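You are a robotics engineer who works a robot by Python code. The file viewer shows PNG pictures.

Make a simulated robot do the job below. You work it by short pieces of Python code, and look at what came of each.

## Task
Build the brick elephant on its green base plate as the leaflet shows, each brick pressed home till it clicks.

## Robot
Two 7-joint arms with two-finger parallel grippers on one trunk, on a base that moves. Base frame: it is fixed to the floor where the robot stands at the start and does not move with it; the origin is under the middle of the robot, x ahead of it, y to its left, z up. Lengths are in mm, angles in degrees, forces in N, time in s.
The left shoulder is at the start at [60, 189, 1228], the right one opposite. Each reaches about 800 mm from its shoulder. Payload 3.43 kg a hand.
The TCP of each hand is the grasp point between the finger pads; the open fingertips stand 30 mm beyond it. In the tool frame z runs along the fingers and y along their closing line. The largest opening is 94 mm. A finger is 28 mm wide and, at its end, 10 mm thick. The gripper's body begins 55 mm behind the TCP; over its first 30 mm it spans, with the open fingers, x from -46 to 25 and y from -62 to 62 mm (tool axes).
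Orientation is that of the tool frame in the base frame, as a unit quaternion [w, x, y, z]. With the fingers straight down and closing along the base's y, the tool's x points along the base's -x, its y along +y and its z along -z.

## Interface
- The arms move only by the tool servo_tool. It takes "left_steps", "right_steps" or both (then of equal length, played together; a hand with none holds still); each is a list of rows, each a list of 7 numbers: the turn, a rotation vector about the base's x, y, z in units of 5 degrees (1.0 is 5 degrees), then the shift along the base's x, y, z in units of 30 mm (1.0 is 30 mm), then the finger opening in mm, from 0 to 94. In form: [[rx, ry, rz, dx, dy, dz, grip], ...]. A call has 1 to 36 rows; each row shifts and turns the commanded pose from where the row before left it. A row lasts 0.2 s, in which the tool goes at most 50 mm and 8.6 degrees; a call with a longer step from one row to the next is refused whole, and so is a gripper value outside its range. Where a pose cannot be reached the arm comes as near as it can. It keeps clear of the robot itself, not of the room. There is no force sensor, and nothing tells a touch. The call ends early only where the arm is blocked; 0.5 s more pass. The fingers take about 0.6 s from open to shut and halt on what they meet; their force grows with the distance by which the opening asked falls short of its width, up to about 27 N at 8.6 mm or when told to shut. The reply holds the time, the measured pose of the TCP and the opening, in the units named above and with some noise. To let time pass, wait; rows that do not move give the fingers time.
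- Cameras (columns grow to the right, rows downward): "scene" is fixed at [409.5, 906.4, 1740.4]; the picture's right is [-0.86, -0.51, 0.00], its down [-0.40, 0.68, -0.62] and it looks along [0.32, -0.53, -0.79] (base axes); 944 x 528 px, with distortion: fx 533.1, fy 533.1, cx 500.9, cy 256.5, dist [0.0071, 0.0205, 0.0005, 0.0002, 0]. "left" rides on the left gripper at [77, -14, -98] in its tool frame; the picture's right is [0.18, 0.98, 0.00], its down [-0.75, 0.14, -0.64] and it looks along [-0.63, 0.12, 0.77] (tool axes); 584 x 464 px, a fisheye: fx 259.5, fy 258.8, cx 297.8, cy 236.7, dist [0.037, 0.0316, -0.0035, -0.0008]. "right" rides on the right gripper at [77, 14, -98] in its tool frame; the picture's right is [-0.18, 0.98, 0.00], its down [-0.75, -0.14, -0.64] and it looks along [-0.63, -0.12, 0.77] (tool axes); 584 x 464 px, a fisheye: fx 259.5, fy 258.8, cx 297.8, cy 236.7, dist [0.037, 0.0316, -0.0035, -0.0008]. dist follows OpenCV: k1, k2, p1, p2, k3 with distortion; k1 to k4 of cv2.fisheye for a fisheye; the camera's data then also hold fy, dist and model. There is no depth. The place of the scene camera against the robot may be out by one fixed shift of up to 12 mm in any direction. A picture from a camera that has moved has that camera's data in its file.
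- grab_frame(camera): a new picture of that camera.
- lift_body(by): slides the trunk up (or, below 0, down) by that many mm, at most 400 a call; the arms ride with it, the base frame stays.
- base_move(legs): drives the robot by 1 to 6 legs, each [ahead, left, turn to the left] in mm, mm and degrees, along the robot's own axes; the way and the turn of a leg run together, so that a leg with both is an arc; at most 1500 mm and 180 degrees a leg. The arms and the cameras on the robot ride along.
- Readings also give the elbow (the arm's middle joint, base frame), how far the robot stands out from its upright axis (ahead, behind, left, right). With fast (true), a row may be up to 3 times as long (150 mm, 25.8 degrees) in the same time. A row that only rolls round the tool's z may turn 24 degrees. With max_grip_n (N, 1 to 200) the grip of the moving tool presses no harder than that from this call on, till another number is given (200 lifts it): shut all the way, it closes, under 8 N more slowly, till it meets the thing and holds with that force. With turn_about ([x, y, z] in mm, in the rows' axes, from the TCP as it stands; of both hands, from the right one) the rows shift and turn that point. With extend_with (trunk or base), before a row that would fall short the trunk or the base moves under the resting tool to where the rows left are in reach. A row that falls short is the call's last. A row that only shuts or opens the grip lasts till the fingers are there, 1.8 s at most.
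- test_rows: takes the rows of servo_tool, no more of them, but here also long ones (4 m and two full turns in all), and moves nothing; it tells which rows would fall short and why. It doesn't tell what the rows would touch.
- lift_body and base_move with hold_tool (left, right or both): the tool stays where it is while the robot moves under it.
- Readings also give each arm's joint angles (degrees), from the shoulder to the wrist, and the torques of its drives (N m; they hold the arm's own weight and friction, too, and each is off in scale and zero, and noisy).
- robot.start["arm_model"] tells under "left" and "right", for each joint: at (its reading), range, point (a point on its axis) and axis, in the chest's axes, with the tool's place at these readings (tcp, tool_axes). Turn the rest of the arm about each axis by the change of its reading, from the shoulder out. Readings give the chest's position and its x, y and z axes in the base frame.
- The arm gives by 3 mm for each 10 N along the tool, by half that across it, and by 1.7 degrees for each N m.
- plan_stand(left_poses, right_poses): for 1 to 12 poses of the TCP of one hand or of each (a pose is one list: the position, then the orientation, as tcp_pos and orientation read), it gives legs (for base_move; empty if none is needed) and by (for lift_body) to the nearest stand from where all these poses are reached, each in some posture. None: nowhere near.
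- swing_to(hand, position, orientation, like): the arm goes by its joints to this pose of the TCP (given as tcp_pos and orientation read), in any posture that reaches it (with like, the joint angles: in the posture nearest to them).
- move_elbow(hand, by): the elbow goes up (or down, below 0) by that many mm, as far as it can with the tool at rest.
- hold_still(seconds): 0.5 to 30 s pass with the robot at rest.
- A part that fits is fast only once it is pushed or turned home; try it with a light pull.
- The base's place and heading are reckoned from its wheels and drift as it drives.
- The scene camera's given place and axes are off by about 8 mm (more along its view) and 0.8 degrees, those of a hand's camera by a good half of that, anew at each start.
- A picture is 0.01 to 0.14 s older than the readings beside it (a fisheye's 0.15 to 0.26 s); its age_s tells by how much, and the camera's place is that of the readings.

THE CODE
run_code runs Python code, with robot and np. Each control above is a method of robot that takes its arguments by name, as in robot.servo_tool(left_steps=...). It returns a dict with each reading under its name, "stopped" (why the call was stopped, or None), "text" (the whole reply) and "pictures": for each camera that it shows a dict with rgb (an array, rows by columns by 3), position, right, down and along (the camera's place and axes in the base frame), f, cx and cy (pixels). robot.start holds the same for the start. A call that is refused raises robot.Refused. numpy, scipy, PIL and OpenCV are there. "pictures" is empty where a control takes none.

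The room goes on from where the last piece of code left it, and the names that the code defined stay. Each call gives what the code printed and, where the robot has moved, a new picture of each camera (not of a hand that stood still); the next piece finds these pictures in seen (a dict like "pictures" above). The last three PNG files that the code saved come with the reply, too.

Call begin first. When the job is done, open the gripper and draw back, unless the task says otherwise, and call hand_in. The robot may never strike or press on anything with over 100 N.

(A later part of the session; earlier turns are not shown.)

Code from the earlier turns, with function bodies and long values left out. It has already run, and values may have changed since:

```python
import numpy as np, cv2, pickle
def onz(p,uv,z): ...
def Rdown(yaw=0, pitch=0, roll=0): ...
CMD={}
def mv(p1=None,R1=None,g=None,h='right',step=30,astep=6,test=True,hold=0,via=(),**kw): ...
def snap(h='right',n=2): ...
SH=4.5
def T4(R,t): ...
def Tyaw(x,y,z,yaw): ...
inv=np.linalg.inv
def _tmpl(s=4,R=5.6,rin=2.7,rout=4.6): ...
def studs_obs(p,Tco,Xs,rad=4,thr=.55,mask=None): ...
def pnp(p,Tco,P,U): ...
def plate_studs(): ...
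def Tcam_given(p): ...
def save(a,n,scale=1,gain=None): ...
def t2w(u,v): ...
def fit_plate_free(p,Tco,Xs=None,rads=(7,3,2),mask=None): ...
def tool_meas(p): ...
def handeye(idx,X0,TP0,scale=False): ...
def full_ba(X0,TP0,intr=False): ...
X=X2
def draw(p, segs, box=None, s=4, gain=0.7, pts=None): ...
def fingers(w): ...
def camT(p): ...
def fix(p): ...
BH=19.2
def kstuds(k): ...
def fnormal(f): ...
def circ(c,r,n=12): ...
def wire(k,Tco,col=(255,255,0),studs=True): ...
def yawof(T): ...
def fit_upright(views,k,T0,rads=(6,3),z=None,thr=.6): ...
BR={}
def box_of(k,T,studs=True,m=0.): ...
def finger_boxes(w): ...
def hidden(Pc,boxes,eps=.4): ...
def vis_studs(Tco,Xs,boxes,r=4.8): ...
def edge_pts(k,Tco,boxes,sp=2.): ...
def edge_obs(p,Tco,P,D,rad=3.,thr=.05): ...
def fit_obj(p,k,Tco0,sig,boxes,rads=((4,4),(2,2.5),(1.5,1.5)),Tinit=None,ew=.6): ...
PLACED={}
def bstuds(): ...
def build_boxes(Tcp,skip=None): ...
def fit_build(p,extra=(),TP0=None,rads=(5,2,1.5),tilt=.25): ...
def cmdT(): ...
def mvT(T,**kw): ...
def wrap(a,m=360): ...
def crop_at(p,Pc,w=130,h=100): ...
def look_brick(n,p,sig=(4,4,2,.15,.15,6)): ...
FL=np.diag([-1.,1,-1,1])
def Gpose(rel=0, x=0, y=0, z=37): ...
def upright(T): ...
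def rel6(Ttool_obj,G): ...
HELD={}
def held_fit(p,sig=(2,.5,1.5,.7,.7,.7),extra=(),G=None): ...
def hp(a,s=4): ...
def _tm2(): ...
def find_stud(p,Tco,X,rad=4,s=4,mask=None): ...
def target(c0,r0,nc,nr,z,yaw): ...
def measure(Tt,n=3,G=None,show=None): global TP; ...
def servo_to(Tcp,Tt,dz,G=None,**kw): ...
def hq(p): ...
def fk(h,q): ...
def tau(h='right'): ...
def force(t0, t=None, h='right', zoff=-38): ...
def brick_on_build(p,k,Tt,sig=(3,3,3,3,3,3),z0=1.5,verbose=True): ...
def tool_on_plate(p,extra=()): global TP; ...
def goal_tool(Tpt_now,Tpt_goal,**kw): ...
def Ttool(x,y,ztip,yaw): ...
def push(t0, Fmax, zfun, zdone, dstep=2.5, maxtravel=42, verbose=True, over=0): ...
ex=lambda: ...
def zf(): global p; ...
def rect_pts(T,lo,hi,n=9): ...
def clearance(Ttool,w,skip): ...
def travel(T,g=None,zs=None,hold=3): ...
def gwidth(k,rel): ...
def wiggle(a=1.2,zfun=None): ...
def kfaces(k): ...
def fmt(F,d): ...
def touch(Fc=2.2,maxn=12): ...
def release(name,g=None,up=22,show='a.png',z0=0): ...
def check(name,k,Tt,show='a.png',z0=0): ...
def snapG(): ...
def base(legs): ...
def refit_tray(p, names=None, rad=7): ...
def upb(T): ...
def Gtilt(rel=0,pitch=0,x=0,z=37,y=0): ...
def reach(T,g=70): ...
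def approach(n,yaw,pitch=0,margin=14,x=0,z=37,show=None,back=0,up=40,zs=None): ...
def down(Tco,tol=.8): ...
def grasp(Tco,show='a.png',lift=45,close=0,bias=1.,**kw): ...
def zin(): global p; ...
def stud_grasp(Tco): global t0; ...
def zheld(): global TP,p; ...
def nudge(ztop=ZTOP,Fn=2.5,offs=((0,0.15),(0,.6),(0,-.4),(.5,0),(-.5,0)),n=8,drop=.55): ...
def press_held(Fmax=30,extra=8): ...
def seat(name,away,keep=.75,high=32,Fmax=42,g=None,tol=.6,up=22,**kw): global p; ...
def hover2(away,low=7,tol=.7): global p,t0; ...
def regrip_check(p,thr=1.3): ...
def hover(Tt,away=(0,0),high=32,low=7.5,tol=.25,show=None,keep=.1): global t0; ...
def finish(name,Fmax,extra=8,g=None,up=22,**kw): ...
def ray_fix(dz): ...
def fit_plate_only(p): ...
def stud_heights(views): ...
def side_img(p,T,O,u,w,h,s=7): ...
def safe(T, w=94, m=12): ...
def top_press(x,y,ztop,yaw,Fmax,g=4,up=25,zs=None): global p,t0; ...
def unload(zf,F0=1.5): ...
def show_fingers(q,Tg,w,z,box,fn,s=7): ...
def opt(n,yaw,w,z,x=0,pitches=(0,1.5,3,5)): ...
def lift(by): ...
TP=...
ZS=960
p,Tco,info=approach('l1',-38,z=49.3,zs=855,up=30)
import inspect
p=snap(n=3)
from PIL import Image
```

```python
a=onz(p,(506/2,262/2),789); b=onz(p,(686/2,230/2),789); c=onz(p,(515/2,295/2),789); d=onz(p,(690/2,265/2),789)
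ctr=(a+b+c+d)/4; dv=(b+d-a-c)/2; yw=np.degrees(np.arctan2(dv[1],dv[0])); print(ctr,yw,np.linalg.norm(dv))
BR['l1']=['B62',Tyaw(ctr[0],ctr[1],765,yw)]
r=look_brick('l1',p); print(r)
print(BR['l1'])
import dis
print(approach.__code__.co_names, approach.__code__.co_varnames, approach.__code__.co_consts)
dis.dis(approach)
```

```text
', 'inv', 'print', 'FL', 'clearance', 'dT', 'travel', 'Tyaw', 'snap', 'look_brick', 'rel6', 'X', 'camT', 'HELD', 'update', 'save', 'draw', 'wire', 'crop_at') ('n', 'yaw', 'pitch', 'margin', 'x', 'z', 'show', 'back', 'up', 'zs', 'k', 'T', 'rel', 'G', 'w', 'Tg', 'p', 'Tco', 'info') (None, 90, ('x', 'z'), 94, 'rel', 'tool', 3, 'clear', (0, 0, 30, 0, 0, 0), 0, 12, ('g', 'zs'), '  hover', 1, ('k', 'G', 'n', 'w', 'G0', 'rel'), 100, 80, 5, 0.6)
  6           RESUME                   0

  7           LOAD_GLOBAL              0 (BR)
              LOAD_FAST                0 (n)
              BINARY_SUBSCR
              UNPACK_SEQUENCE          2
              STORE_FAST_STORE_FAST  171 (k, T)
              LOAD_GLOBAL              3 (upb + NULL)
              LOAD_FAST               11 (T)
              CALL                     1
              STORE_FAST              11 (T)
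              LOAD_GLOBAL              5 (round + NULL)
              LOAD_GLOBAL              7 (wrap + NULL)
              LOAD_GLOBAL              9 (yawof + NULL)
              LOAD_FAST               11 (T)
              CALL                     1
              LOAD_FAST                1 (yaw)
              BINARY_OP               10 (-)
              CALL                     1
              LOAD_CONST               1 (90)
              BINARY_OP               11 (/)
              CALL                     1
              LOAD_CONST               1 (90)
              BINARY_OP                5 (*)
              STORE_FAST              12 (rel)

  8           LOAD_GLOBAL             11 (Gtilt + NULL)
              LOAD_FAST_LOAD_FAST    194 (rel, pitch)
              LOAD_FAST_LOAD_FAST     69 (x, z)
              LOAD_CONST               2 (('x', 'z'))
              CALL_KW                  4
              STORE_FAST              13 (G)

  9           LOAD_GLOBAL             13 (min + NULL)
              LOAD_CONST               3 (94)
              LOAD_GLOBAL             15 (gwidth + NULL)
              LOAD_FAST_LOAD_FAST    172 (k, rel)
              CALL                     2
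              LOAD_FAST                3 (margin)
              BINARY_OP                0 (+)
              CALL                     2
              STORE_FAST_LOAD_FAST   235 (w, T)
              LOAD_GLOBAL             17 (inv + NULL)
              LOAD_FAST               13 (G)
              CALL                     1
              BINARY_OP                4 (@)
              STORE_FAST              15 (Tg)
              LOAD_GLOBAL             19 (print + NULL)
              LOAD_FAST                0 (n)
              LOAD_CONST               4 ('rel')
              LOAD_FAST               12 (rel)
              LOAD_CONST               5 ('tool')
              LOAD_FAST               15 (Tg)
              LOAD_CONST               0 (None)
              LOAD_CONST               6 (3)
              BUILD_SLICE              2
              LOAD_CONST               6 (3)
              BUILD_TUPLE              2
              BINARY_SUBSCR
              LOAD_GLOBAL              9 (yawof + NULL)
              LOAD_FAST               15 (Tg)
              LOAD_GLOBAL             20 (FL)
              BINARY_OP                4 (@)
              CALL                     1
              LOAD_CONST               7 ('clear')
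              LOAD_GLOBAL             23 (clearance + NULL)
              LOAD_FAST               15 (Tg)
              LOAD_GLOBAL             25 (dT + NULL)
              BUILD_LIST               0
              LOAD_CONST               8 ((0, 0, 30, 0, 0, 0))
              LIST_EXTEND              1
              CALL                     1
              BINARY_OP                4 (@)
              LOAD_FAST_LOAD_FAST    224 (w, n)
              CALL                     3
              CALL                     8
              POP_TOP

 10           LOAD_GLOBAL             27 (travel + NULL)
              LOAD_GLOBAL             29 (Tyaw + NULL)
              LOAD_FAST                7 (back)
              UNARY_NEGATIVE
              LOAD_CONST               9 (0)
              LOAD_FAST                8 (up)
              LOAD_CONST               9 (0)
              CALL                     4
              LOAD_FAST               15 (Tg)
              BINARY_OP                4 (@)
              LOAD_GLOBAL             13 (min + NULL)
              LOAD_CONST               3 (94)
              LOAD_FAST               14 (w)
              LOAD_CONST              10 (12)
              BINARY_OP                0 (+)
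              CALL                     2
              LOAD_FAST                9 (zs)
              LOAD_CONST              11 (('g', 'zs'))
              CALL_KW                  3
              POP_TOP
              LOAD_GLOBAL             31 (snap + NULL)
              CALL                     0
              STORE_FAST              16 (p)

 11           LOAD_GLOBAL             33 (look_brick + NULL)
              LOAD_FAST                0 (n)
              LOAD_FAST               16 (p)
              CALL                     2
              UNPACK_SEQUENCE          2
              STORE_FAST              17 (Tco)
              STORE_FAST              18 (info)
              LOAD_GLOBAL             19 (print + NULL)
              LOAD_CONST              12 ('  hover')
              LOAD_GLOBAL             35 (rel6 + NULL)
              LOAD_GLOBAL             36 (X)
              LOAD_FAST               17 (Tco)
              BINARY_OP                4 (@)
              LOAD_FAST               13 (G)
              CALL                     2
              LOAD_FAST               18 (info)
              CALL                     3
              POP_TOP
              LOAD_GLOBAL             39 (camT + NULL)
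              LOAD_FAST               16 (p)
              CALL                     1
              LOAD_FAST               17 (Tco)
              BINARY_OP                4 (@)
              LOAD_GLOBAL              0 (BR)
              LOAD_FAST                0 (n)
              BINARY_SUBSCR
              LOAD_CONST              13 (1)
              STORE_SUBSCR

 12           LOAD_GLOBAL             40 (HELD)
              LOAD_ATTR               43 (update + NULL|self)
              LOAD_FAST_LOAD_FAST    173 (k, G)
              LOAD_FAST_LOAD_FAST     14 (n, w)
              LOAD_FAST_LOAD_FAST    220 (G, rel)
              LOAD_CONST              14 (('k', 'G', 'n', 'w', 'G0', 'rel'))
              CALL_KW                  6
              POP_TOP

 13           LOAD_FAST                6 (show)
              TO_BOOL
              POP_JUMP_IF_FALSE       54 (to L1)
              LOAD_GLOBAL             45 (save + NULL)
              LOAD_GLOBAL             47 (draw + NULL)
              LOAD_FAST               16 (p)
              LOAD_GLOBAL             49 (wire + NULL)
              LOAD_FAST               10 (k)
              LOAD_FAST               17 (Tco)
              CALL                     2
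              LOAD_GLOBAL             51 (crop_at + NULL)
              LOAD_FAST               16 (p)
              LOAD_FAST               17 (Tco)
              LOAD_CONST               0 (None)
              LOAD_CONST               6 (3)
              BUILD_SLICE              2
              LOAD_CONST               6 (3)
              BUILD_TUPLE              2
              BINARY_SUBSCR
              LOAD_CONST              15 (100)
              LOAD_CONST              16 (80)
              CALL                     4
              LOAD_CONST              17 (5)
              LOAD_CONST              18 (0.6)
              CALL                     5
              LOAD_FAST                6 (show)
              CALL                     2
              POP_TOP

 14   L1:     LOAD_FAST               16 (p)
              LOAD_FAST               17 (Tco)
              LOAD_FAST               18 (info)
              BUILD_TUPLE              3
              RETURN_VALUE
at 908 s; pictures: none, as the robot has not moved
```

```python
def decomp(f):
    co=f.__code__ if hasattr(f,'__code__') else f
    out=[]; S=[]
    def pop(): return S.pop() if S else '?'
    for i in dis.get_instructions(co):
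        o,a,r=i.opname,i.argval,i.argrepr
        if i.is_jump_target: out.append(f'L{i.offset}:')
        if o in('RESUME','NOP','TO_BOOL','PUSH_NULL','COPY_FREE_VARS','MAKE_CELL','GET_ITER','END_FOR','EXTENDED_ARG','MAKE_FUNCTION','LIST_TO_TUPLE','CALL_INTRINSIC_1'): continue
        if o in('LOAD_GLOBAL','LOAD_FAST','LOAD_DEREF','LOAD_FAST_CHECK','LOAD_FAST_AND_CLEAR','LOAD_NAME'): S.append(str(a))
        elif o=='LOAD_CONST': S.append('lam{'+decomp(a)+'}' if hasattr(a,'co_code') else repr(a))
        elif o=='LOAD_FAST_LOAD_FAST': S+=list(a)
        elif o=='LOAD_ATTR': S.append(pop()+'.'+a)
        elif o in('STORE_FAST','STORE_GLOBAL','STORE_DEREF'): out.append(f'{a}={pop()}')
        elif o=='STORE_FAST_STORE_FAST': out.append(f'{a[0]}={pop()}'); out.append(f'{a[1]}={pop()}')
        elif o=='STORE_FAST_LOAD_FAST': out.append(f'{a[0]}={pop()}'); S.append(a[1])
        elif o in('BINARY_OP','COMPARE_OP'): b=pop(); S.append(f'({pop()}{r}{b})')
        elif o in('IS_OP','CONTAINS_OP'): b=pop(); S.append(f'({pop()} {"not " if a else ""}{"is" if o=="IS_OP" else "in"} {b})')
        elif o=='BINARY_SUBSCR': b=pop(); S.append(f'{pop()}[{b}]')
        elif o=='BINARY_SLICE': c=pop(); b=pop(); S.append(f'{pop()}[{b}:{c}]'.replace('None',''))
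        elif o=='STORE_SUBSCR': k=pop(); ob=pop(); out.append(f'{ob}[{k}]={pop()}')
        elif o=='BUILD_SLICE': x=[pop() for _ in range(a)][::-1]; S.append(':'.join(x).replace('None',''))
        elif o in('BUILD_TUPLE','BUILD_LIST'): x=[pop() for _ in range(a)][::-1]; S.append(('(%s)' if o=='BUILD_TUPLE' else '[%s]')%','.join(x))
        elif o in('LIST_EXTEND','LIST_APPEND','DICT_MERGE'): b=pop(); S.append(pop()+'+'+b)
        elif o=='CALL': x=[pop() for _ in range(a)][::-1]; S.append(pop()+'('+','.join(x)+')')
        elif o=='CALL_KW':
            kw=eval(pop()); x=[pop() for _ in range(a)][::-1]
            for j,k in enumerate(kw): x[len(x)-len(kw)+j]=k+'='+x[len(x)-len(kw)+j]
            S.append(pop()+'('+','.join(x)+')')
        elif o=='UNPACK_SEQUENCE': v=pop(); out.append('_='+v); S+= [f'_{j}' for j in range(a)][::-1]
        elif o=='UNARY_NEGATIVE': S.append('-'+pop())
        elif o=='UNARY_NOT': S.append('not '+pop())
        elif o=='POP_TOP': out.append(pop())
        elif o=='RETURN_VALUE': out.append('return '+pop())
        elif o=='RETURN_CONST': out.append('return '+repr(a))
        elif o.startswith('POP_JUMP'): out.append(f'{o[9:]} {pop()} ->L{a}')
        elif o.startswith('JUMP'): out.append(f'goto L{a}')
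        elif o=='FOR_ITER': out.append(f'for in {pop()} (end L{a})'); S.append('it')
        elif o=='COPY': S.append(S[-a] if len(S)>=a else '?')
        elif o=='SWAP':
            if len(S)>=a: S[-1],S[-a]=S[-a],S[-1]
        else: out.append(f'<{o} {r}>')
    return '; '.join(out)
print(BR['l1'][1][:3,3],yawof(BR['l1'][1]))
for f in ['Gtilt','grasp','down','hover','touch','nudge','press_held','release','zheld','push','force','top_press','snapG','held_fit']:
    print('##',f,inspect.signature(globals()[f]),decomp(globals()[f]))
```

```text
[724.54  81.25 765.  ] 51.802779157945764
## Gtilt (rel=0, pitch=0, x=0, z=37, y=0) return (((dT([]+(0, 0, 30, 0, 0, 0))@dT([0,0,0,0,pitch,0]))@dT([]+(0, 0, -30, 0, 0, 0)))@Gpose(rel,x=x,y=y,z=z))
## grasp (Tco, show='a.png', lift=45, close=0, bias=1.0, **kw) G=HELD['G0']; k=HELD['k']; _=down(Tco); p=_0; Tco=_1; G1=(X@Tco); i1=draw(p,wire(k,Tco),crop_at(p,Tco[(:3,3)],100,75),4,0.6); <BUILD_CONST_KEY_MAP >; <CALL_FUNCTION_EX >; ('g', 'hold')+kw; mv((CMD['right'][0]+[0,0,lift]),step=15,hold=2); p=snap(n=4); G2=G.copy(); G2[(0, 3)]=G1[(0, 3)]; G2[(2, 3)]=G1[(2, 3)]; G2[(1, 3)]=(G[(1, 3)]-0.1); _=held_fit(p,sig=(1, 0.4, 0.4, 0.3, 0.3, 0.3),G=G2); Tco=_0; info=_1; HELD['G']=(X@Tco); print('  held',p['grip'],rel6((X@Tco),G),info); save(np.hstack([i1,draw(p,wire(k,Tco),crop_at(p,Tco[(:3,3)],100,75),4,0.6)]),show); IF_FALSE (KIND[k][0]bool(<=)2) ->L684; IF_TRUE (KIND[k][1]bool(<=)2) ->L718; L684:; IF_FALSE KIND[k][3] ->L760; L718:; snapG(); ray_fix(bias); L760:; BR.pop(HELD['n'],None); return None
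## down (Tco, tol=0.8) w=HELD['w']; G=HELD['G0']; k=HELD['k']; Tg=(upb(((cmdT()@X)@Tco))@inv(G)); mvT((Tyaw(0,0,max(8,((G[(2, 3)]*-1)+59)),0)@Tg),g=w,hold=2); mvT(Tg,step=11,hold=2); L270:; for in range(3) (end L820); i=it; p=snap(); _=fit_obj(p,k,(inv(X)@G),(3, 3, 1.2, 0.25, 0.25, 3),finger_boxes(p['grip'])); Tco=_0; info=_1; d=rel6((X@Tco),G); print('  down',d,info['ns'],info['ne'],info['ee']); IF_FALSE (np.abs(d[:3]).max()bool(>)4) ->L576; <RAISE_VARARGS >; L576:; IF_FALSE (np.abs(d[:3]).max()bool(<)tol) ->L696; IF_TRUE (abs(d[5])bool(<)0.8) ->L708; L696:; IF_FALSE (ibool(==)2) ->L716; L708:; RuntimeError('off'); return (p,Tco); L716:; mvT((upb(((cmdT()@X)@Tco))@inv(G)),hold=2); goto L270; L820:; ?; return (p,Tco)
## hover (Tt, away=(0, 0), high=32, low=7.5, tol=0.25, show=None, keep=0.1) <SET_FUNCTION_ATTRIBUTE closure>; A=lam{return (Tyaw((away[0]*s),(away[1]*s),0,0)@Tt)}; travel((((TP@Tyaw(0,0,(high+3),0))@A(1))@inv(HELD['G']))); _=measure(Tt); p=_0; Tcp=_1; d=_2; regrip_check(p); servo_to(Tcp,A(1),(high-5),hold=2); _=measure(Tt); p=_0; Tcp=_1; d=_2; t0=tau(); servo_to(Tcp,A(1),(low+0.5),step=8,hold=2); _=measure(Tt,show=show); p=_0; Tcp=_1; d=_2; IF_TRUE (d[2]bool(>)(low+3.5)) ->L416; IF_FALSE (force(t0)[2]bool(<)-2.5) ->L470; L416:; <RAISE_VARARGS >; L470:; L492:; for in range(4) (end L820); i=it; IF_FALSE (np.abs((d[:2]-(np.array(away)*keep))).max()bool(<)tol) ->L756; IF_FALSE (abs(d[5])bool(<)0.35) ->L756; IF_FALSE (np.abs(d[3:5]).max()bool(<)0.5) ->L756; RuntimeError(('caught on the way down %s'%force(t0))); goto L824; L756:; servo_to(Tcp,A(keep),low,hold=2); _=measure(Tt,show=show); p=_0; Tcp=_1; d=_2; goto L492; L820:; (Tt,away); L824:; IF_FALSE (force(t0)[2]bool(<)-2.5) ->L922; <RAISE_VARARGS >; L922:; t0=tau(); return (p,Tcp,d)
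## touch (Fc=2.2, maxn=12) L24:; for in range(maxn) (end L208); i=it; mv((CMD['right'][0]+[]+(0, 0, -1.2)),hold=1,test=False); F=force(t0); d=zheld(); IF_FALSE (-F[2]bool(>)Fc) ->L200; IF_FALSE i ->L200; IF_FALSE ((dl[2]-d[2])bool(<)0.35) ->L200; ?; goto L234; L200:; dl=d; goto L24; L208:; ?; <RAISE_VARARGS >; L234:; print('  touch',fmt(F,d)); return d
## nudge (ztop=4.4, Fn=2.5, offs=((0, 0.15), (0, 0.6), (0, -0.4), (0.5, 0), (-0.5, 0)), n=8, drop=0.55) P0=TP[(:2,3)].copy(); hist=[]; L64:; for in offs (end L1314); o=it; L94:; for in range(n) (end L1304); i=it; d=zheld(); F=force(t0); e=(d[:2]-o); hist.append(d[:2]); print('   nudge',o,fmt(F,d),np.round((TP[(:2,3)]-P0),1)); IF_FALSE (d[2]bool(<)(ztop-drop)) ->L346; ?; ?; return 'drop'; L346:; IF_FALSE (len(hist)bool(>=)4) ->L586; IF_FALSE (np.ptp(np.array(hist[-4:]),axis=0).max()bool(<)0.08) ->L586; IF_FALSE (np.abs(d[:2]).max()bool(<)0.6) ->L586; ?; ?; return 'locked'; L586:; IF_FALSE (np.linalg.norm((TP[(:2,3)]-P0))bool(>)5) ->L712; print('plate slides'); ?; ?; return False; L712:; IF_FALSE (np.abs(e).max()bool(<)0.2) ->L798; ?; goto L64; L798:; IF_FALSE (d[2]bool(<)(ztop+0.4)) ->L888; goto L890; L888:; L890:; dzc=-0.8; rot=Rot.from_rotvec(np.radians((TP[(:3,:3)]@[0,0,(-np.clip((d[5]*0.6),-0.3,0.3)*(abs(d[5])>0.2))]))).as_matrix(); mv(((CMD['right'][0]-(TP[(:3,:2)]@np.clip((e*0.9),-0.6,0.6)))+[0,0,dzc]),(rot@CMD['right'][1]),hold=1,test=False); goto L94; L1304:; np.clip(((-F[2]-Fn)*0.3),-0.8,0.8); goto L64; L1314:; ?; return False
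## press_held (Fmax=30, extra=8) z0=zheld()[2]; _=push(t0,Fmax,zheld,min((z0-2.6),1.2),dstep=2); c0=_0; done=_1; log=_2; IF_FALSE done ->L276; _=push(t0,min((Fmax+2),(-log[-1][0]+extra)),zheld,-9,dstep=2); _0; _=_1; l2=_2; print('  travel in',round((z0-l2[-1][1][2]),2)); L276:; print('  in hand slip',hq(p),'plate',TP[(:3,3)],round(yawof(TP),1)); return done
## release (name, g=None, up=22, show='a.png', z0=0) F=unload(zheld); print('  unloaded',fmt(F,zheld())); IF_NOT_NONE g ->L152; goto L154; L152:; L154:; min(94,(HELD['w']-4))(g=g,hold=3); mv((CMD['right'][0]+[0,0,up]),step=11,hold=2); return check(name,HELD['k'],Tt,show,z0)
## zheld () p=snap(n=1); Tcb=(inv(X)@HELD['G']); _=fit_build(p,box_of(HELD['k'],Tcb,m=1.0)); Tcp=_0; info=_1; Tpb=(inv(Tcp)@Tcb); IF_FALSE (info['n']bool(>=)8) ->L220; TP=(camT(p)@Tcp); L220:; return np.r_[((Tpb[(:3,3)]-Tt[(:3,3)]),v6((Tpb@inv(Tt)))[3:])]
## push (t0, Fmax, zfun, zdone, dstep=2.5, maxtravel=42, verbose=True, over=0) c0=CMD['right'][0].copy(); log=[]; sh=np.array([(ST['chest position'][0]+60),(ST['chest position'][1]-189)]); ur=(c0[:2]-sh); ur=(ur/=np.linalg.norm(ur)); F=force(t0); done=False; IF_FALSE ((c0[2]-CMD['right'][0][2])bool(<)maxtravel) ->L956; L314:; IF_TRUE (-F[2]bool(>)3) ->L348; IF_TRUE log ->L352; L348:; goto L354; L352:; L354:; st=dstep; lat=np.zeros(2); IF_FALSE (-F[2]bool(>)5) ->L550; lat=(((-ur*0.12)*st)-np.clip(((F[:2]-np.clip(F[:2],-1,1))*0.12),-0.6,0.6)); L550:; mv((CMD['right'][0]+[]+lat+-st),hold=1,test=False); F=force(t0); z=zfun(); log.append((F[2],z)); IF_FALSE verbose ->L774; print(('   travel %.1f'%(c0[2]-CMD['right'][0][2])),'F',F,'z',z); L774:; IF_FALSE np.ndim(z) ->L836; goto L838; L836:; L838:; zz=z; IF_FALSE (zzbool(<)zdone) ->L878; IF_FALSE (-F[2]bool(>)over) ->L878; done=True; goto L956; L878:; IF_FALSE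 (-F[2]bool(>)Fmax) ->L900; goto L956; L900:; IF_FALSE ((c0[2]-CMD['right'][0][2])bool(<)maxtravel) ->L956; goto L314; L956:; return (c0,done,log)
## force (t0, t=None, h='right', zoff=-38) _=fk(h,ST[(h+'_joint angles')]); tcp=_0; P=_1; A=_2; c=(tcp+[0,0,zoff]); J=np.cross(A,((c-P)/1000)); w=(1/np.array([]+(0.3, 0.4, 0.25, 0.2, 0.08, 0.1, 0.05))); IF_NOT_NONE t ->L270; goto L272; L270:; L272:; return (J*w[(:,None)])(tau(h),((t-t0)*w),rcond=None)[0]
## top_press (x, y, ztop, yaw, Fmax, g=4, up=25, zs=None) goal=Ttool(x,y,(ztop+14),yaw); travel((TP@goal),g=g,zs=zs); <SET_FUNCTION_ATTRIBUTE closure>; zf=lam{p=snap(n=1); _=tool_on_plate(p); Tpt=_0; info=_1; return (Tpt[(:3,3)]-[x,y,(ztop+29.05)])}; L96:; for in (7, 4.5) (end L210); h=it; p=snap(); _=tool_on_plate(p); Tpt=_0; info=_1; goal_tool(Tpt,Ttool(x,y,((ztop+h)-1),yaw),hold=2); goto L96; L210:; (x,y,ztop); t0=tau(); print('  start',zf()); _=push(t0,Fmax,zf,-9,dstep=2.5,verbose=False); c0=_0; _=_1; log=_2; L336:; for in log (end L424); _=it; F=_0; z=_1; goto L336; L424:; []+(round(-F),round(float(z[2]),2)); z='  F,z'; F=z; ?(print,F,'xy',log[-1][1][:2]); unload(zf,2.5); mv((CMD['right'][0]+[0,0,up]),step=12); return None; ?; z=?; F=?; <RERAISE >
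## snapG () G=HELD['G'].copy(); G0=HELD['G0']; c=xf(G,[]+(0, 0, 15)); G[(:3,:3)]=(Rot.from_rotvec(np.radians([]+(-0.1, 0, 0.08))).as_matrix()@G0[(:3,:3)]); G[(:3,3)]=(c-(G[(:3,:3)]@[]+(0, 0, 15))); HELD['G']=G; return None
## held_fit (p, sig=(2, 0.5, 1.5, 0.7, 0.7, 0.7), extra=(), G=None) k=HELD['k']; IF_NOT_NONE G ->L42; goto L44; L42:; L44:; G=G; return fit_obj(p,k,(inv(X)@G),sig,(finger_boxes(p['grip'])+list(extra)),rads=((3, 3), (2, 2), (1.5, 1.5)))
at 908 s; pictures: none, as the robot has not moved
```

```python
print(ZS)
p,Tco,info=approach('l1',51.8,x=33.5,z=34,margin=14,show='a.png',zs=925)
print(HELD)
```

```text
960
l1 rel 0 tool [745.25 107.58 799.  ] 51.802779157945764 clear ([(162.9, 'p2'), (232.1, 'p1')], array([710.66,  76.17]), array([779.84, 138.99]))
  hover [-3.34  1.93 34.31 -0.22  0.4  -1.99] {'ns': 0, 'ne': 86, 'es': None, 'ee': 0.46, 'sd': array([0.12, 0.07, 0.41, 0.15, 0.18, 0.12])}
{'k': 'B62', 'G': array([[-1. ,  0. ,  0. , 33.5],
       [ 0. ,  1. ,  0. ,  0. ],
       [ 0. ,  0. , -1. , 34. ],
       [ 0. ,  0. ,  0. ,  1. ]]), 'n': 'l1', 'w': 46, 'G0': array([[-1. ,  0. ,  0. , 33.5],
       [ 0. ,  1. ,  0. ,  0. ],
       [ 0. ,  0. , -1. , 34. ],
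       [ 0. ,  0. ,  0. ,  1. ]]), 'rel': 0}
at 912 s; pictures: scene, right, a.png
```

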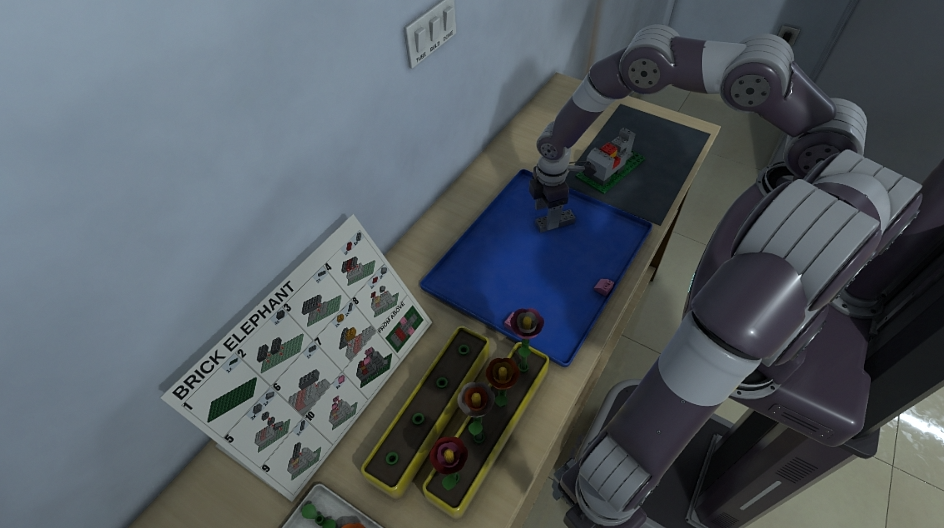

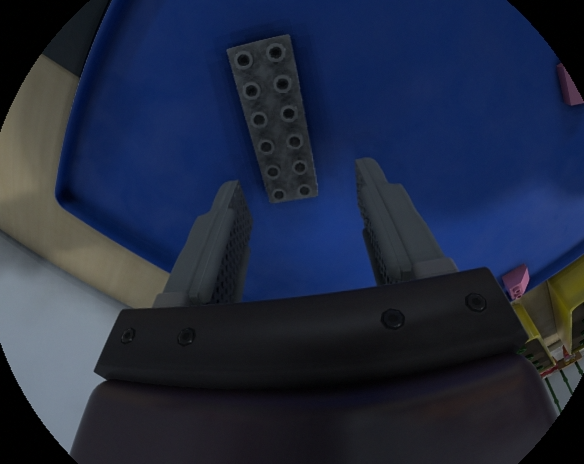

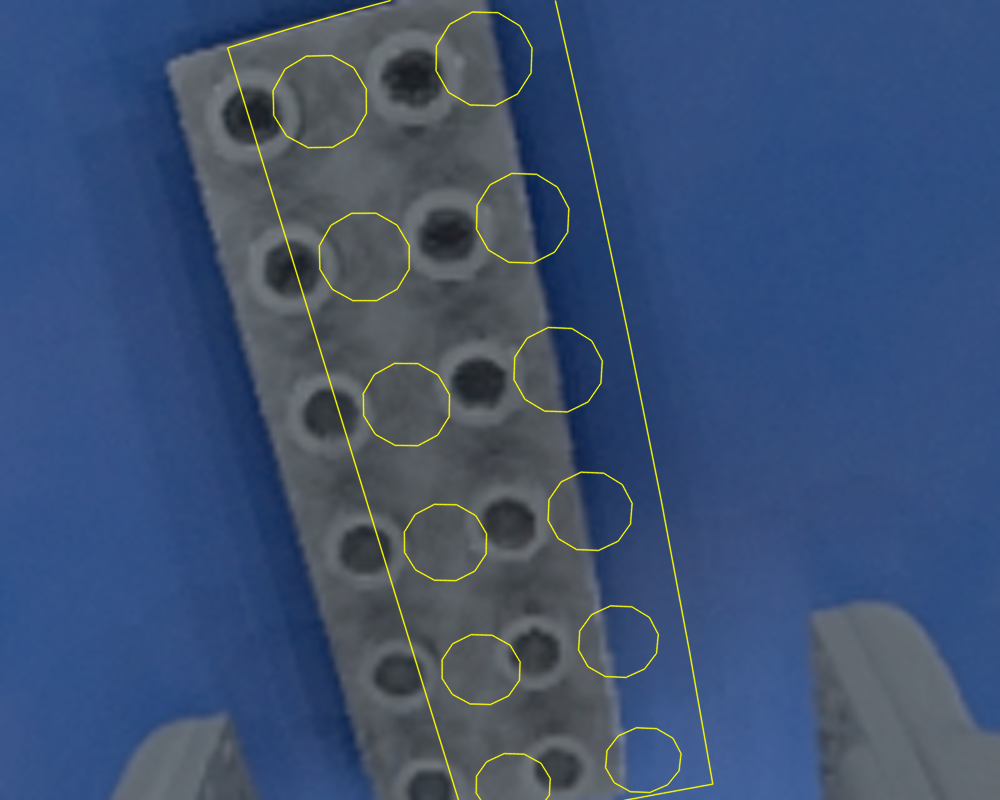

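```python
print(decomp(snap)); print(decomp(camT)); print(decomp(look_brick))
print(p['tcp'],p['cmd'])
a=onz(p,(244,60),789); b=onz(p,(275,52),789); c=onz(p,(279,195),789); d=onz(p,(304,190),789)
ctr=(a+b+c+d)/4; dv=(c+d-a-b)/2; yw=np.degrees(np.arctan2(dv[1],dv[0])); print(ctr,yw,np.linalg.norm(dv))
BR['l1']=['B62',Tyaw(ctr[0],ctr[1],765,yw)]
Tco,info=look_brick('l1',p); print(info, rel6(X@Tco,HELD['G0']))
BR['l1'][1]=camT(p)@Tco; print(BR['l1'][1])
save(draw(p,wire('B62',Tco),(190,20,370,220),4,.6),'a.png')
```

```text
L34:; for in range(n) (end L66); i=it; goto L34; L66:; []+grab(h); ps=i; i=?; p=dict(ps[-1]); L146:; for in ps (end L222); q=it; goto L146; L222:; []+q['rgb'].astype(np.float32); q=np.mean; p['rgb']=?(q,0); _=pose(h); p['tcp']=_0; p['Rt']=_1; IF_FALSE (h in CMD) ->L412; goto L414; L412:; L414:; p['cmd']=None; p['grip']=ST[(h+'_gripper_width')]; p['q']=ST[(h+'_joint angles')]; return p; [CMD[h][0].copy(),CMD[h][1].copy()]; i=?; <RERAISE >; ?; q=?; <RERAISE >
return (tool_meas(p)@X)
_=BR[n]; k=_0; T=_1; C=inv(camT(p)); _=fit_obj(p,k,(C@T),sig,finger_boxes(p['grip']),rads=((6, 4), (2, 2.5), (1.5, 1.5))); Tco=_0; info=_1; return (Tco,info)
[742.8 103.9 835.1] [array([745.25, 107.58, 839.  ]), array([[-0.62, -0.79,  0.  ],
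       [-0.79,  0.62,  0.  ],
       [ 0.  ,  0.  , -1.  ]])]
[722.28  70.26 789.  ] 51.82103322191739 83.57070660275153
{'ns': 0, 'ne': 103, 'es': None, 'ee': 0.14, 'sd': array([0.11, 0.07, 0.3 , 0.15, 0.15, 0.09])} [ 3.75 -6.22 33.31 -0.22  0.31  0.44]
[[  0.62  -0.78  -0.   724.29]
 [  0.78   0.62   0.    70.15]
 [ -0.    -0.     1.   767.61]
 [  0.     0.     0.     1.  ]]
at 912 s; pictures: a.png
```

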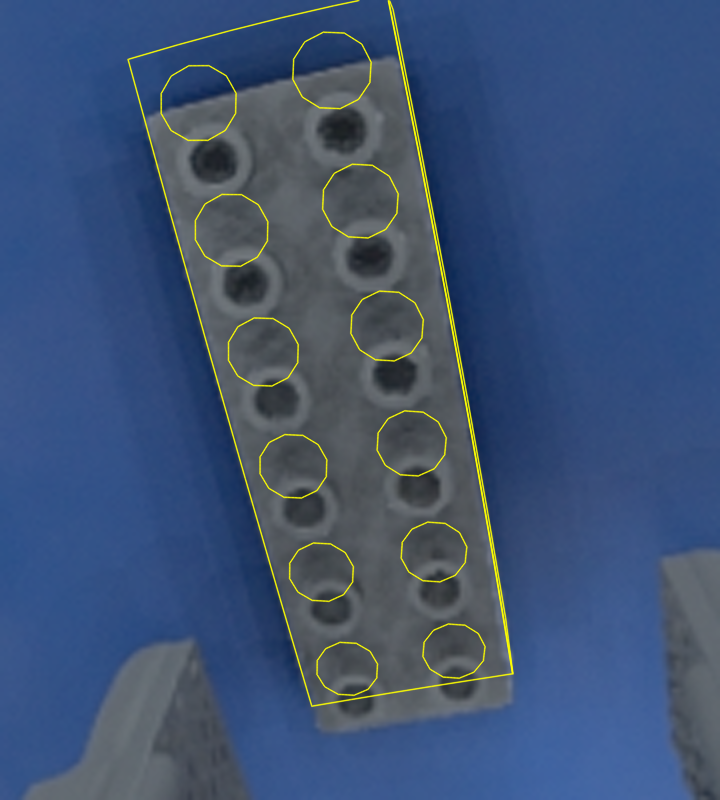

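```python
q=fix(dict(p))
a=onz(q,(244,60),789); b=onz(q,(275,52),789); c=onz(q,(279,195),789); d=onz(q,(304,190),789)
ctr=(a+b+c+d)/4; dv=(c+d-a-b)/2; yw=np.degrees(np.arctan2(dv[1],dv[0])); print(ctr,yw,np.linalg.norm(dv))
BR['l1']=['B62',Tyaw(ctr[0],ctr[1],765,yw)]
Tco,info=look_brick('l1',p); print(info, rel6(X@Tco,HELD['G0']))
BR['l1'][1]=camT(p)@Tco; print(BR['l1'][1])
save(draw(p,wire('B62',Tco),(190,20,370,220),4,.6),'a.png')
```

```text
[728.9   75.54 789.  ] 51.43398404800065 79.59579587748973
{'ns': 12, 'ne': 108, 'es': 0.18, 'ee': 0.45, 'sd': array([0.09, 0.07, 0.18, 0.16, 0.18, 0.07])} [-3.24 -6.65 35.63 -0.16  0.45  0.44]
[[  0.62  -0.78   0.   728.96]
 [  0.78   0.62   0.    75.4 ]
 [ -0.    -0.     1.   765.32]
 [  0.     0.     0.     1.  ]]
at 912 s; pictures: a.png
```

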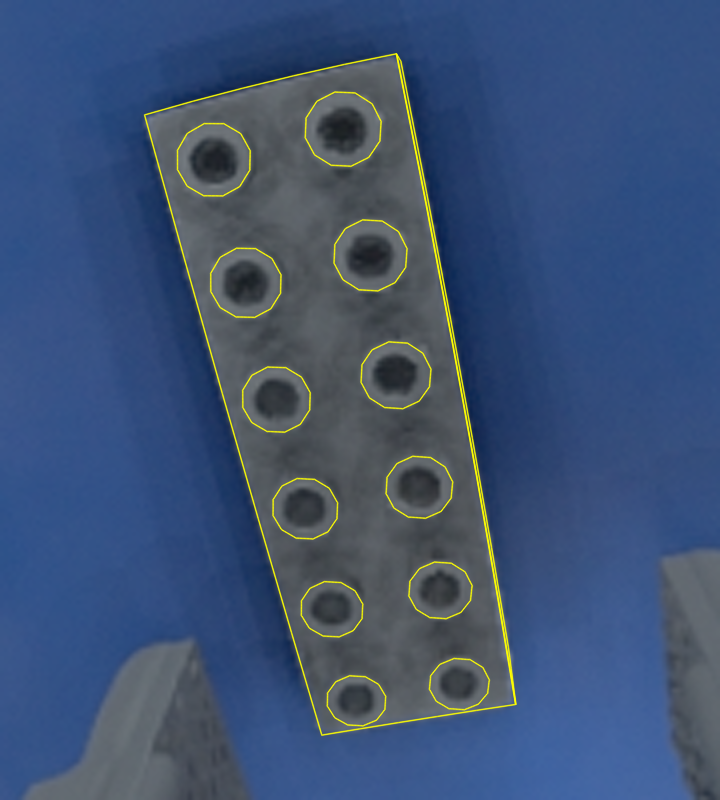

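```python
grasp(Tco,show='a.png',lift=45,bias=0.5)
print(HELD['G'])
```

```text
down [-0.25 -0.04  0.2   0.44 -0.01 -0.01] 12 109 0.33
  held 30.5 [-0.13 -0.19  0.56  0.27  0.15 -0.02] {'ns': 12, 'ne': 83, 'es': 0.16, 'ee': 0.29, 'sd': array([0.06, 0.1 , 0.1 , 0.26, 0.15, 0.05])}
[[-1.    0.   -0.   33.37]
 [ 0.    1.    0.   -0.19]
 [ 0.    0.   -1.   34.56]
 [ 0.    0.    0.    1.  ]]
at 916 s; pictures: scene, right, a.png
```

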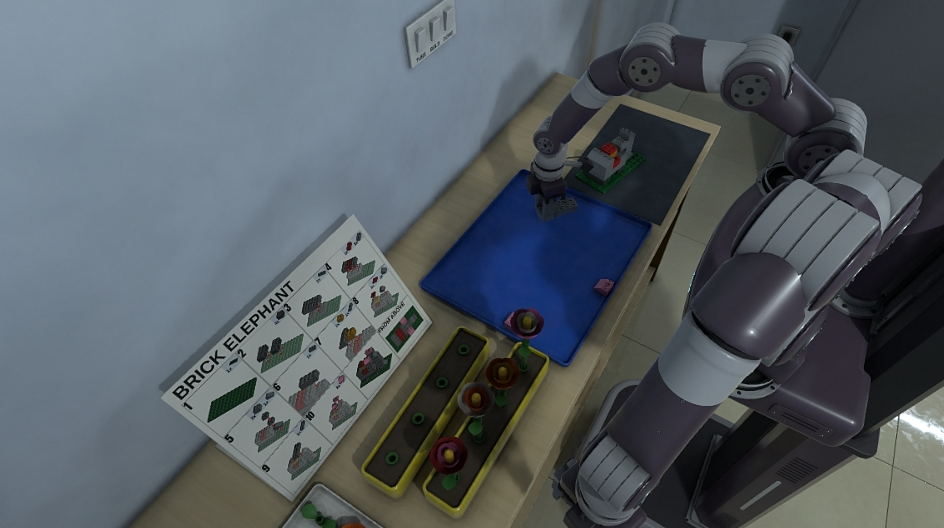

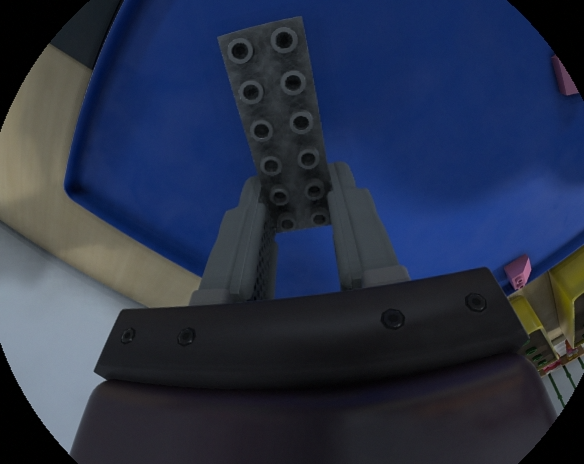

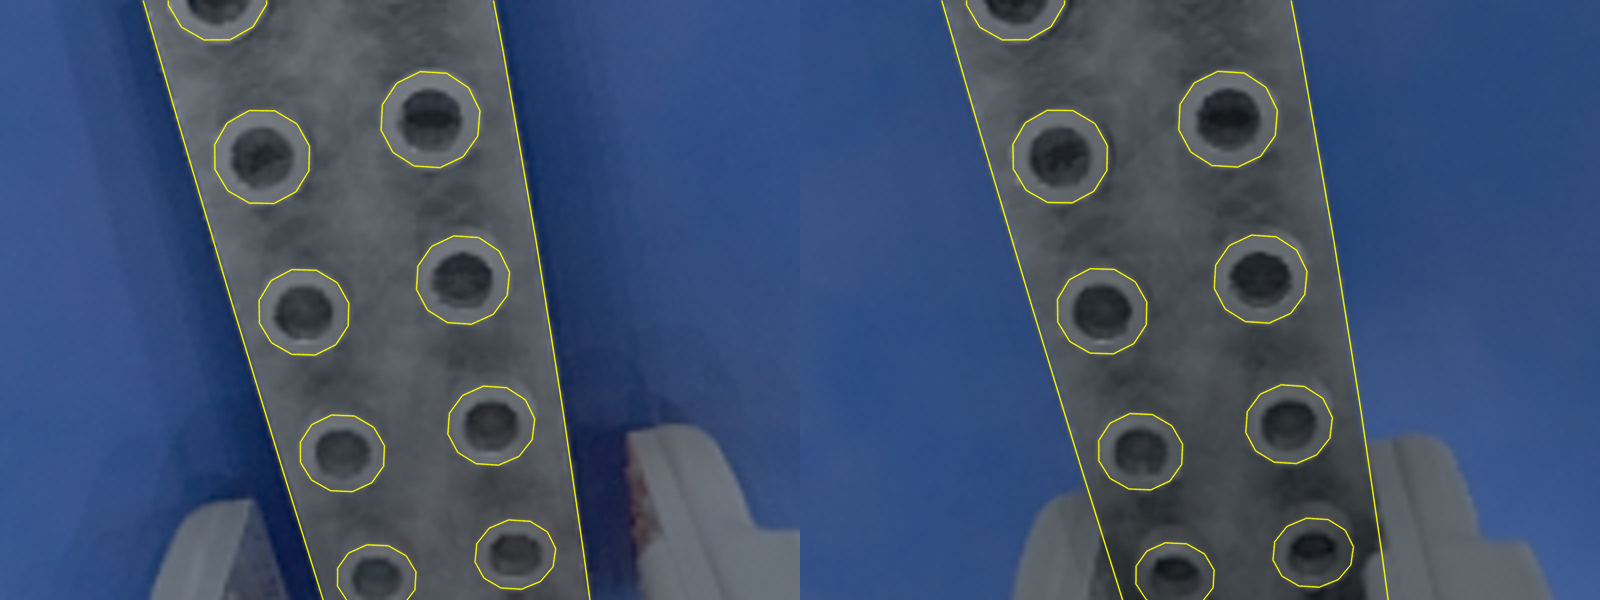

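```python
print(decomp(travel)); print(decomp(measure)); print(decomp(servo_to)); print(decomp(regrip_check)); print(decomp(fit_build))
Tt=target(6,0,2,6,4*BH,90)
Tg=TP@Tyaw(-2.6,0,48,0)@Tt@inv(HELD['G']); print(Tt,Tg[:3,3],yawof(Tg@FL),reach(Tg))
print({k:(v[0],np.round(v[1][:3,3],1).tolist(),round(yawof(v[1]))) for k,v in PLACED.items()} if isinstance(PLACED,dict) else PLACED)
```

```text
IF_NOT_NONE zs ->L20; goto L22; L20:; L22:; zs=zs; _=CMD['right']; p0=_0; R0=_1; z=max(zs,T[(2, 3)]); IF_FALSE (p0[2]bool(<)(z-1)) ->L136; mv([p0[0],p0[1],z],step=25); L136:; _=CMD['right']; p0=_0; R0=_1; y0=yawof((T4(R0,p0)@FL)); y1=yawof((T@FL)); p1=np.array([T[(0, 3)],T[(1, 3)],z]); IF_FALSE (abs((y1-y0))bool(>)150) ->L404; mv(((p0+p1)/2),Rdown(((y0+y1)/2)),g=g,astep=8); L404:; mv(p1,T[(:3,:3)],g=g,astep=8); mvT(T,step=25,hold=hold); return None
p=snap(n=n); IF_NOT_NONE G ->L42; goto L44; L42:; L44:; G=G; k=HELD['k']; Tcb=(inv(X)@G); _=fit_build(p,box_of(k,Tcb,m=1.0)); Tcp=_0; info=_1; IF_FALSE (info['n']bool(>=)8) ->L190; TP=(camT(p)@Tcp); L190:; Tpb=(inv(Tcp)@Tcb); d=np.r_[((Tpb[(:3,3)]-Tt[(:3,3)]),v6((Tpb@inv(Tt)))[3:])]; print('  brick-target (plate axes)',d,'studs',info['n'],info['e'],'| err',err()[0],'grip',p['grip']); IF_FALSE show ->L732; L600:; for in vis_studs(Tcp,bstuds(),((build_boxes(Tcp)+box_of(k,Tcb))+finger_boxes(p['grip']))) (end L658); s=it; goto L600; L658:; []+(xf(Tcp,circ(s,4.6)),(0, 255, 255)); s=wire(k,Tcb); HELD['G'](save(draw,(p+s),crop_at(p,Tcb[(:3,3)],120,90),5,0.6),show); L732:; return (p,Tcp,d); ?; s=?; <RERAISE >
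IF_NOT_NONE G ->L26; goto L28; L26:; L28:; G=G; <BUILD_MAP >; <CALL_FUNCTION_EX >; return ((((((cmdT()@X)@Tcp)@Tyaw(0,0,dz,0))@Tt)@inv(G)))+kw
best=[]; L10:; for in (0, 2.5, 5) (end L324); dz=it; Gi=HELD['G'].copy(); Gi[(2, 3)]=(Gi[(2, 3)]+=dz); _=fit_obj(p,HELD['k'],(inv(X)@Gi),(2, 0.3, 2, 0.3, 0.7, 0.3),finger_boxes(p['grip']),rads=((3, 3), (2, 2), (1.5, 1.5))); T2=_0; i2=_1; IF_TRUE i2['ee'] ->L246; i2['ee']; L246:; IF_NONE i2['es'] ->L272; goto L274; L272:; L274:; (-i2['ns']+3)((((i2['es']+3)+(0.05*dz)),(X@T2),i2)); goto L10; L324:; best.append; _=min(best,key=lam{return b[0]}); _=_0; G=_1; i2=_2; d=rel6(G,HELD['G']); print('  in hand now',d,i2['ns'],i2['es'],i2['ee']); c=(xf(G,[]+(0, 0, 15))-X[(:3,3)]); perp=(d[:3]-((c*(d[:3]@c))/(c@c))); IF_FALSE (np.linalg.norm(perp)bool(>)0.7) ->L692; print('  SHIFTED in hand',perp); HELD['G']=G; snapG(); ray_fix(0.6); return None; L692:; return None
IF_NOT_NONE TP0 ->L68; goto L70; L68:; L70:; Tc0=(TP@TP0); v=np.zeros(6); sig=np.array([9,9,9,tilt,tilt,3]); L174:; for in rads (end L552); rad=it; T=(Tc0@dT(v)); Xs=vis_studs(T,bstuds(),((build_boxes(T)+finger_boxes(p['grip']))+list(extra))); Pc=xf(T,Xs); Xs=Xs[((-(Pc@T[(:3,2)])/np.linalg.norm(Pc,axis=1))>0.45)]; _=studs_obs(p,T,Xs,rad,0.65,GM); P=_0; U=_1; Sc=_2; <SET_FUNCTION_ATTRIBUTE closure>; r=(P,Tc0,U,p,sig)(lam{return np.r_[(((projc(p,xf((Tc0@dT(v)),P))-U).ravel()/0.2),(v/sig))]},v,loss='soft_l1',f_scale=1.2); v=r.x; goto L174; L552:; least_squares; sd=np.sqrt(np.diag(np.linalg.inv((r.jac.T@r.jac)))); return ((Tc0@dT(v)),dict(n=len(P),of=len(Xs),e=round(float((np.sqrt(np.mean((r.fun[:-6]**2)))*0.2)),2),sd=np.round(sd,2)))
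[[ 0.  -1.   0.  16. ]
 [ 1.   0.   0.   0. ]
 [ 0.   0.   1.  76.8]
 [ 0.   0.   0.   1. ]] [ 722.82 -209.5   928.83] -13.14209690092844 (True, 'every row is in reach')
{'leg2': ('B22', [-64.0, 16.0, 0.0], 90), 'leg1': ('B22', [-64.0, -16.0, 0.0], 90), 'leg4': ('B22', [0.0, 16.0, 0.0], 90), 'leg3': ('B22', [0.0, -16.0, 0.0], 90), 'belly2': ('B62', [-32.0, 16.0, 19.2], 180), 'belly1': ('B62', [-32.0, -16.0, 19.2], 0), 'back1': ('B42', [-64.0, 0.0, 38.4], -90), 'red': ('B42', [-32.0, 0.0, 38.4], -90), 'back2': ('B42', [0.0, 0.0, 38.4], 90), 'tip': ('S32', [56.0, 0.0, 0.0], 0), 'trunk1': ('B22', [48.0, 0.0, 19.2], 180), 'trunk2': ('B22', [48.0, 0.0, 38.4], 90), 'head': ('B42', [32.0, 0.0, 57.6], 180), 'rump': ('S24', [-64.0, 0.0, 57.6], 180), 'orange': ('B22', [-32.0, 0.0, 57.6], 180), 'redplate': ('P22', [-32.0, 0.0, 76.8], 90), 'brow': ('S22', [48.0, 0.0, 76.8], 0)}
at 916 s; pictures: scene
```

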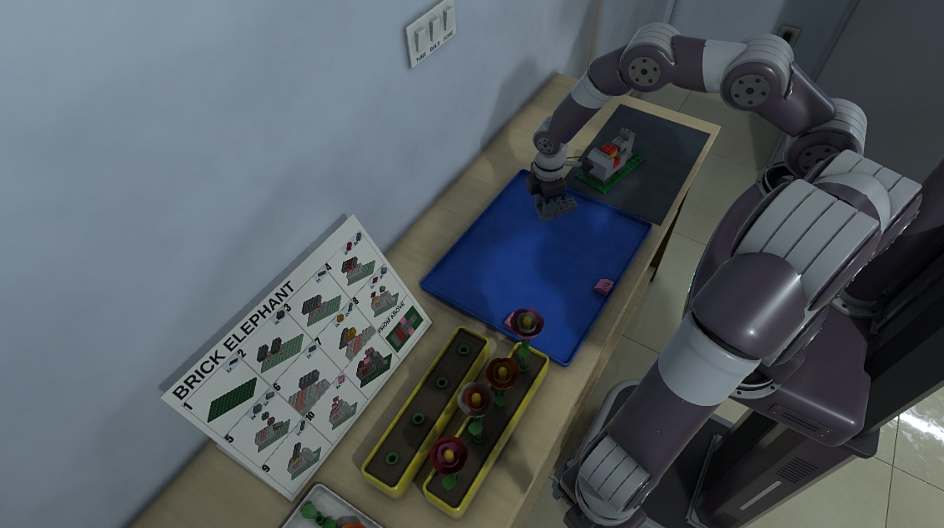

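```python
travel(Tg)
p,Tcp,d=measure(Tt,show='a.png'); regrip_check(p); print(TP[:3,3],yawof(TP))
```

```text
brick-target (plate axes) [ 1.92 -2.39 43.87  0.65 -0.26  0.2 ] studs 21 0.17 | err [-3.42 -2.5  -3.23] grip 30.5
  in hand now [ 0.02  0.01  0.13  0.09 -0.11  0.04] 12 0.2 0.27
[ 693.24 -188.55  769.34] -103.10487084313712
at 922 s; pictures: scene, right, a.png
```

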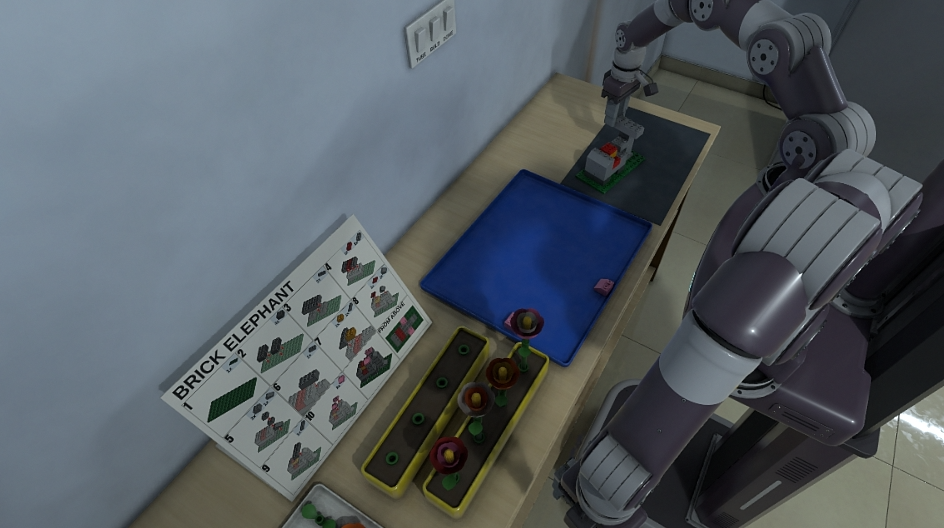

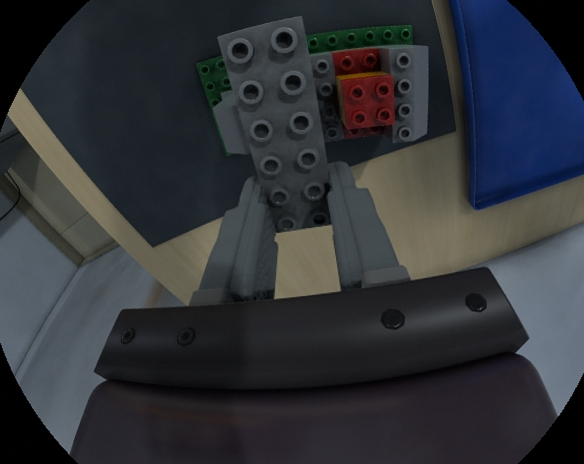

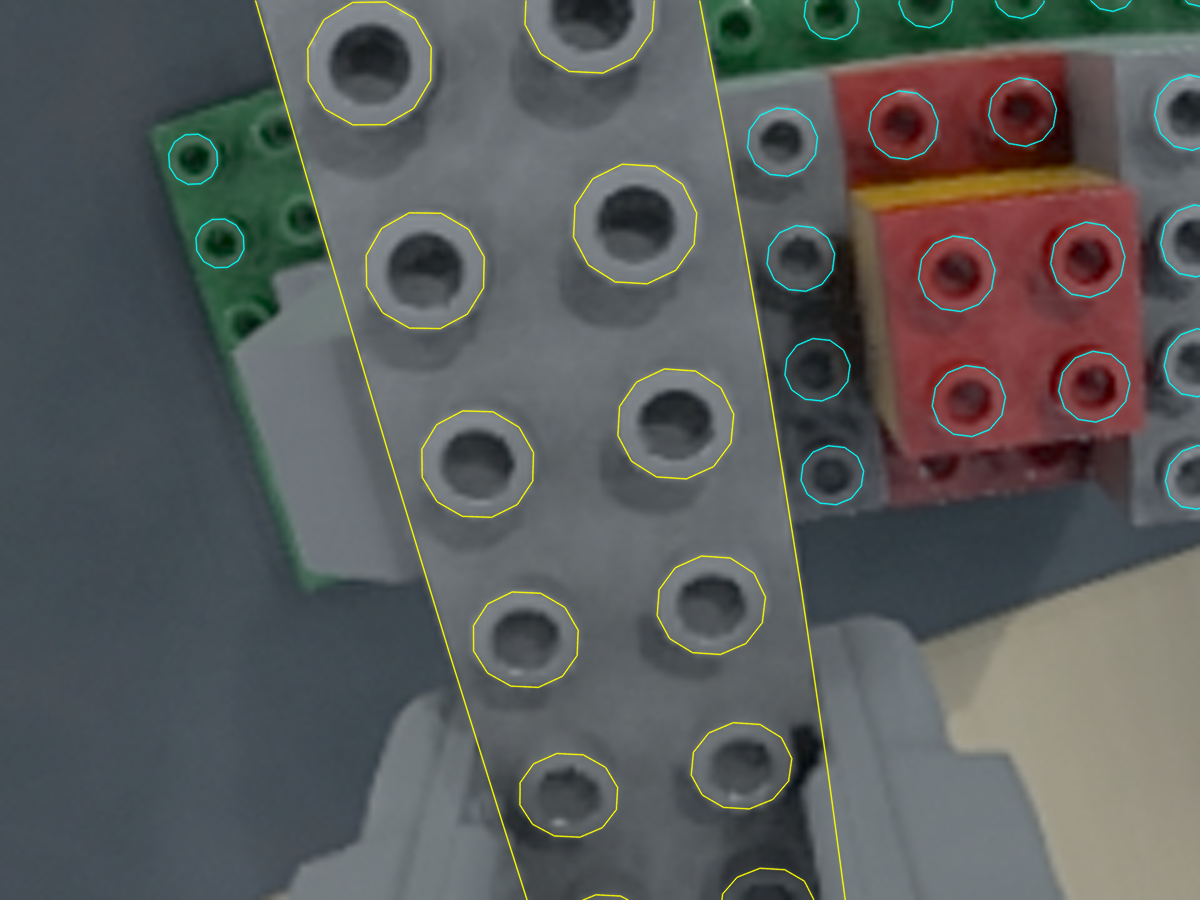

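```python
away=(-2.6,0.8)
A=lambda s: Tyaw(away[0]*s,away[1]*s,0,0)@Tt
servo_to(Tcp,A(1),29,hold=2); p,Tcp,d=measure(Tt)
servo_to(Tcp,A(1),27,hold=2); p,Tcp,d=measure(Tt)
t0=tau()
if d[0]<-1.2 and d[1]>-1.5:
    servo_to(Tcp,A(1),8,step=8,hold=2); p,Tcp,d=measure(Tt,show='a.png'); print(force(t0))
```

```text
brick-target (plate axes) [-2.31  0.93 29.02  0.05  0.42  0.15] studs 19 0.15 | err [-3.6  -3.58 -4.47] grip 30.5
  brick-target (plate axes) [-2.31  1.61 26.7  -0.04 -0.31 -0.34] studs 19 0.16 | err [-2.59 -4.44 -3.22] grip 30.5
  brick-target (plate axes) [-3.35  1.19  7.07 -0.06  0.03  0.2 ] studs 21 0.24 | err [-1.23 -4.48 -4.25] grip 30.5
[ 0.14 -0.3  -0.35]
at 925 s; pictures: scene, right, a.png
```

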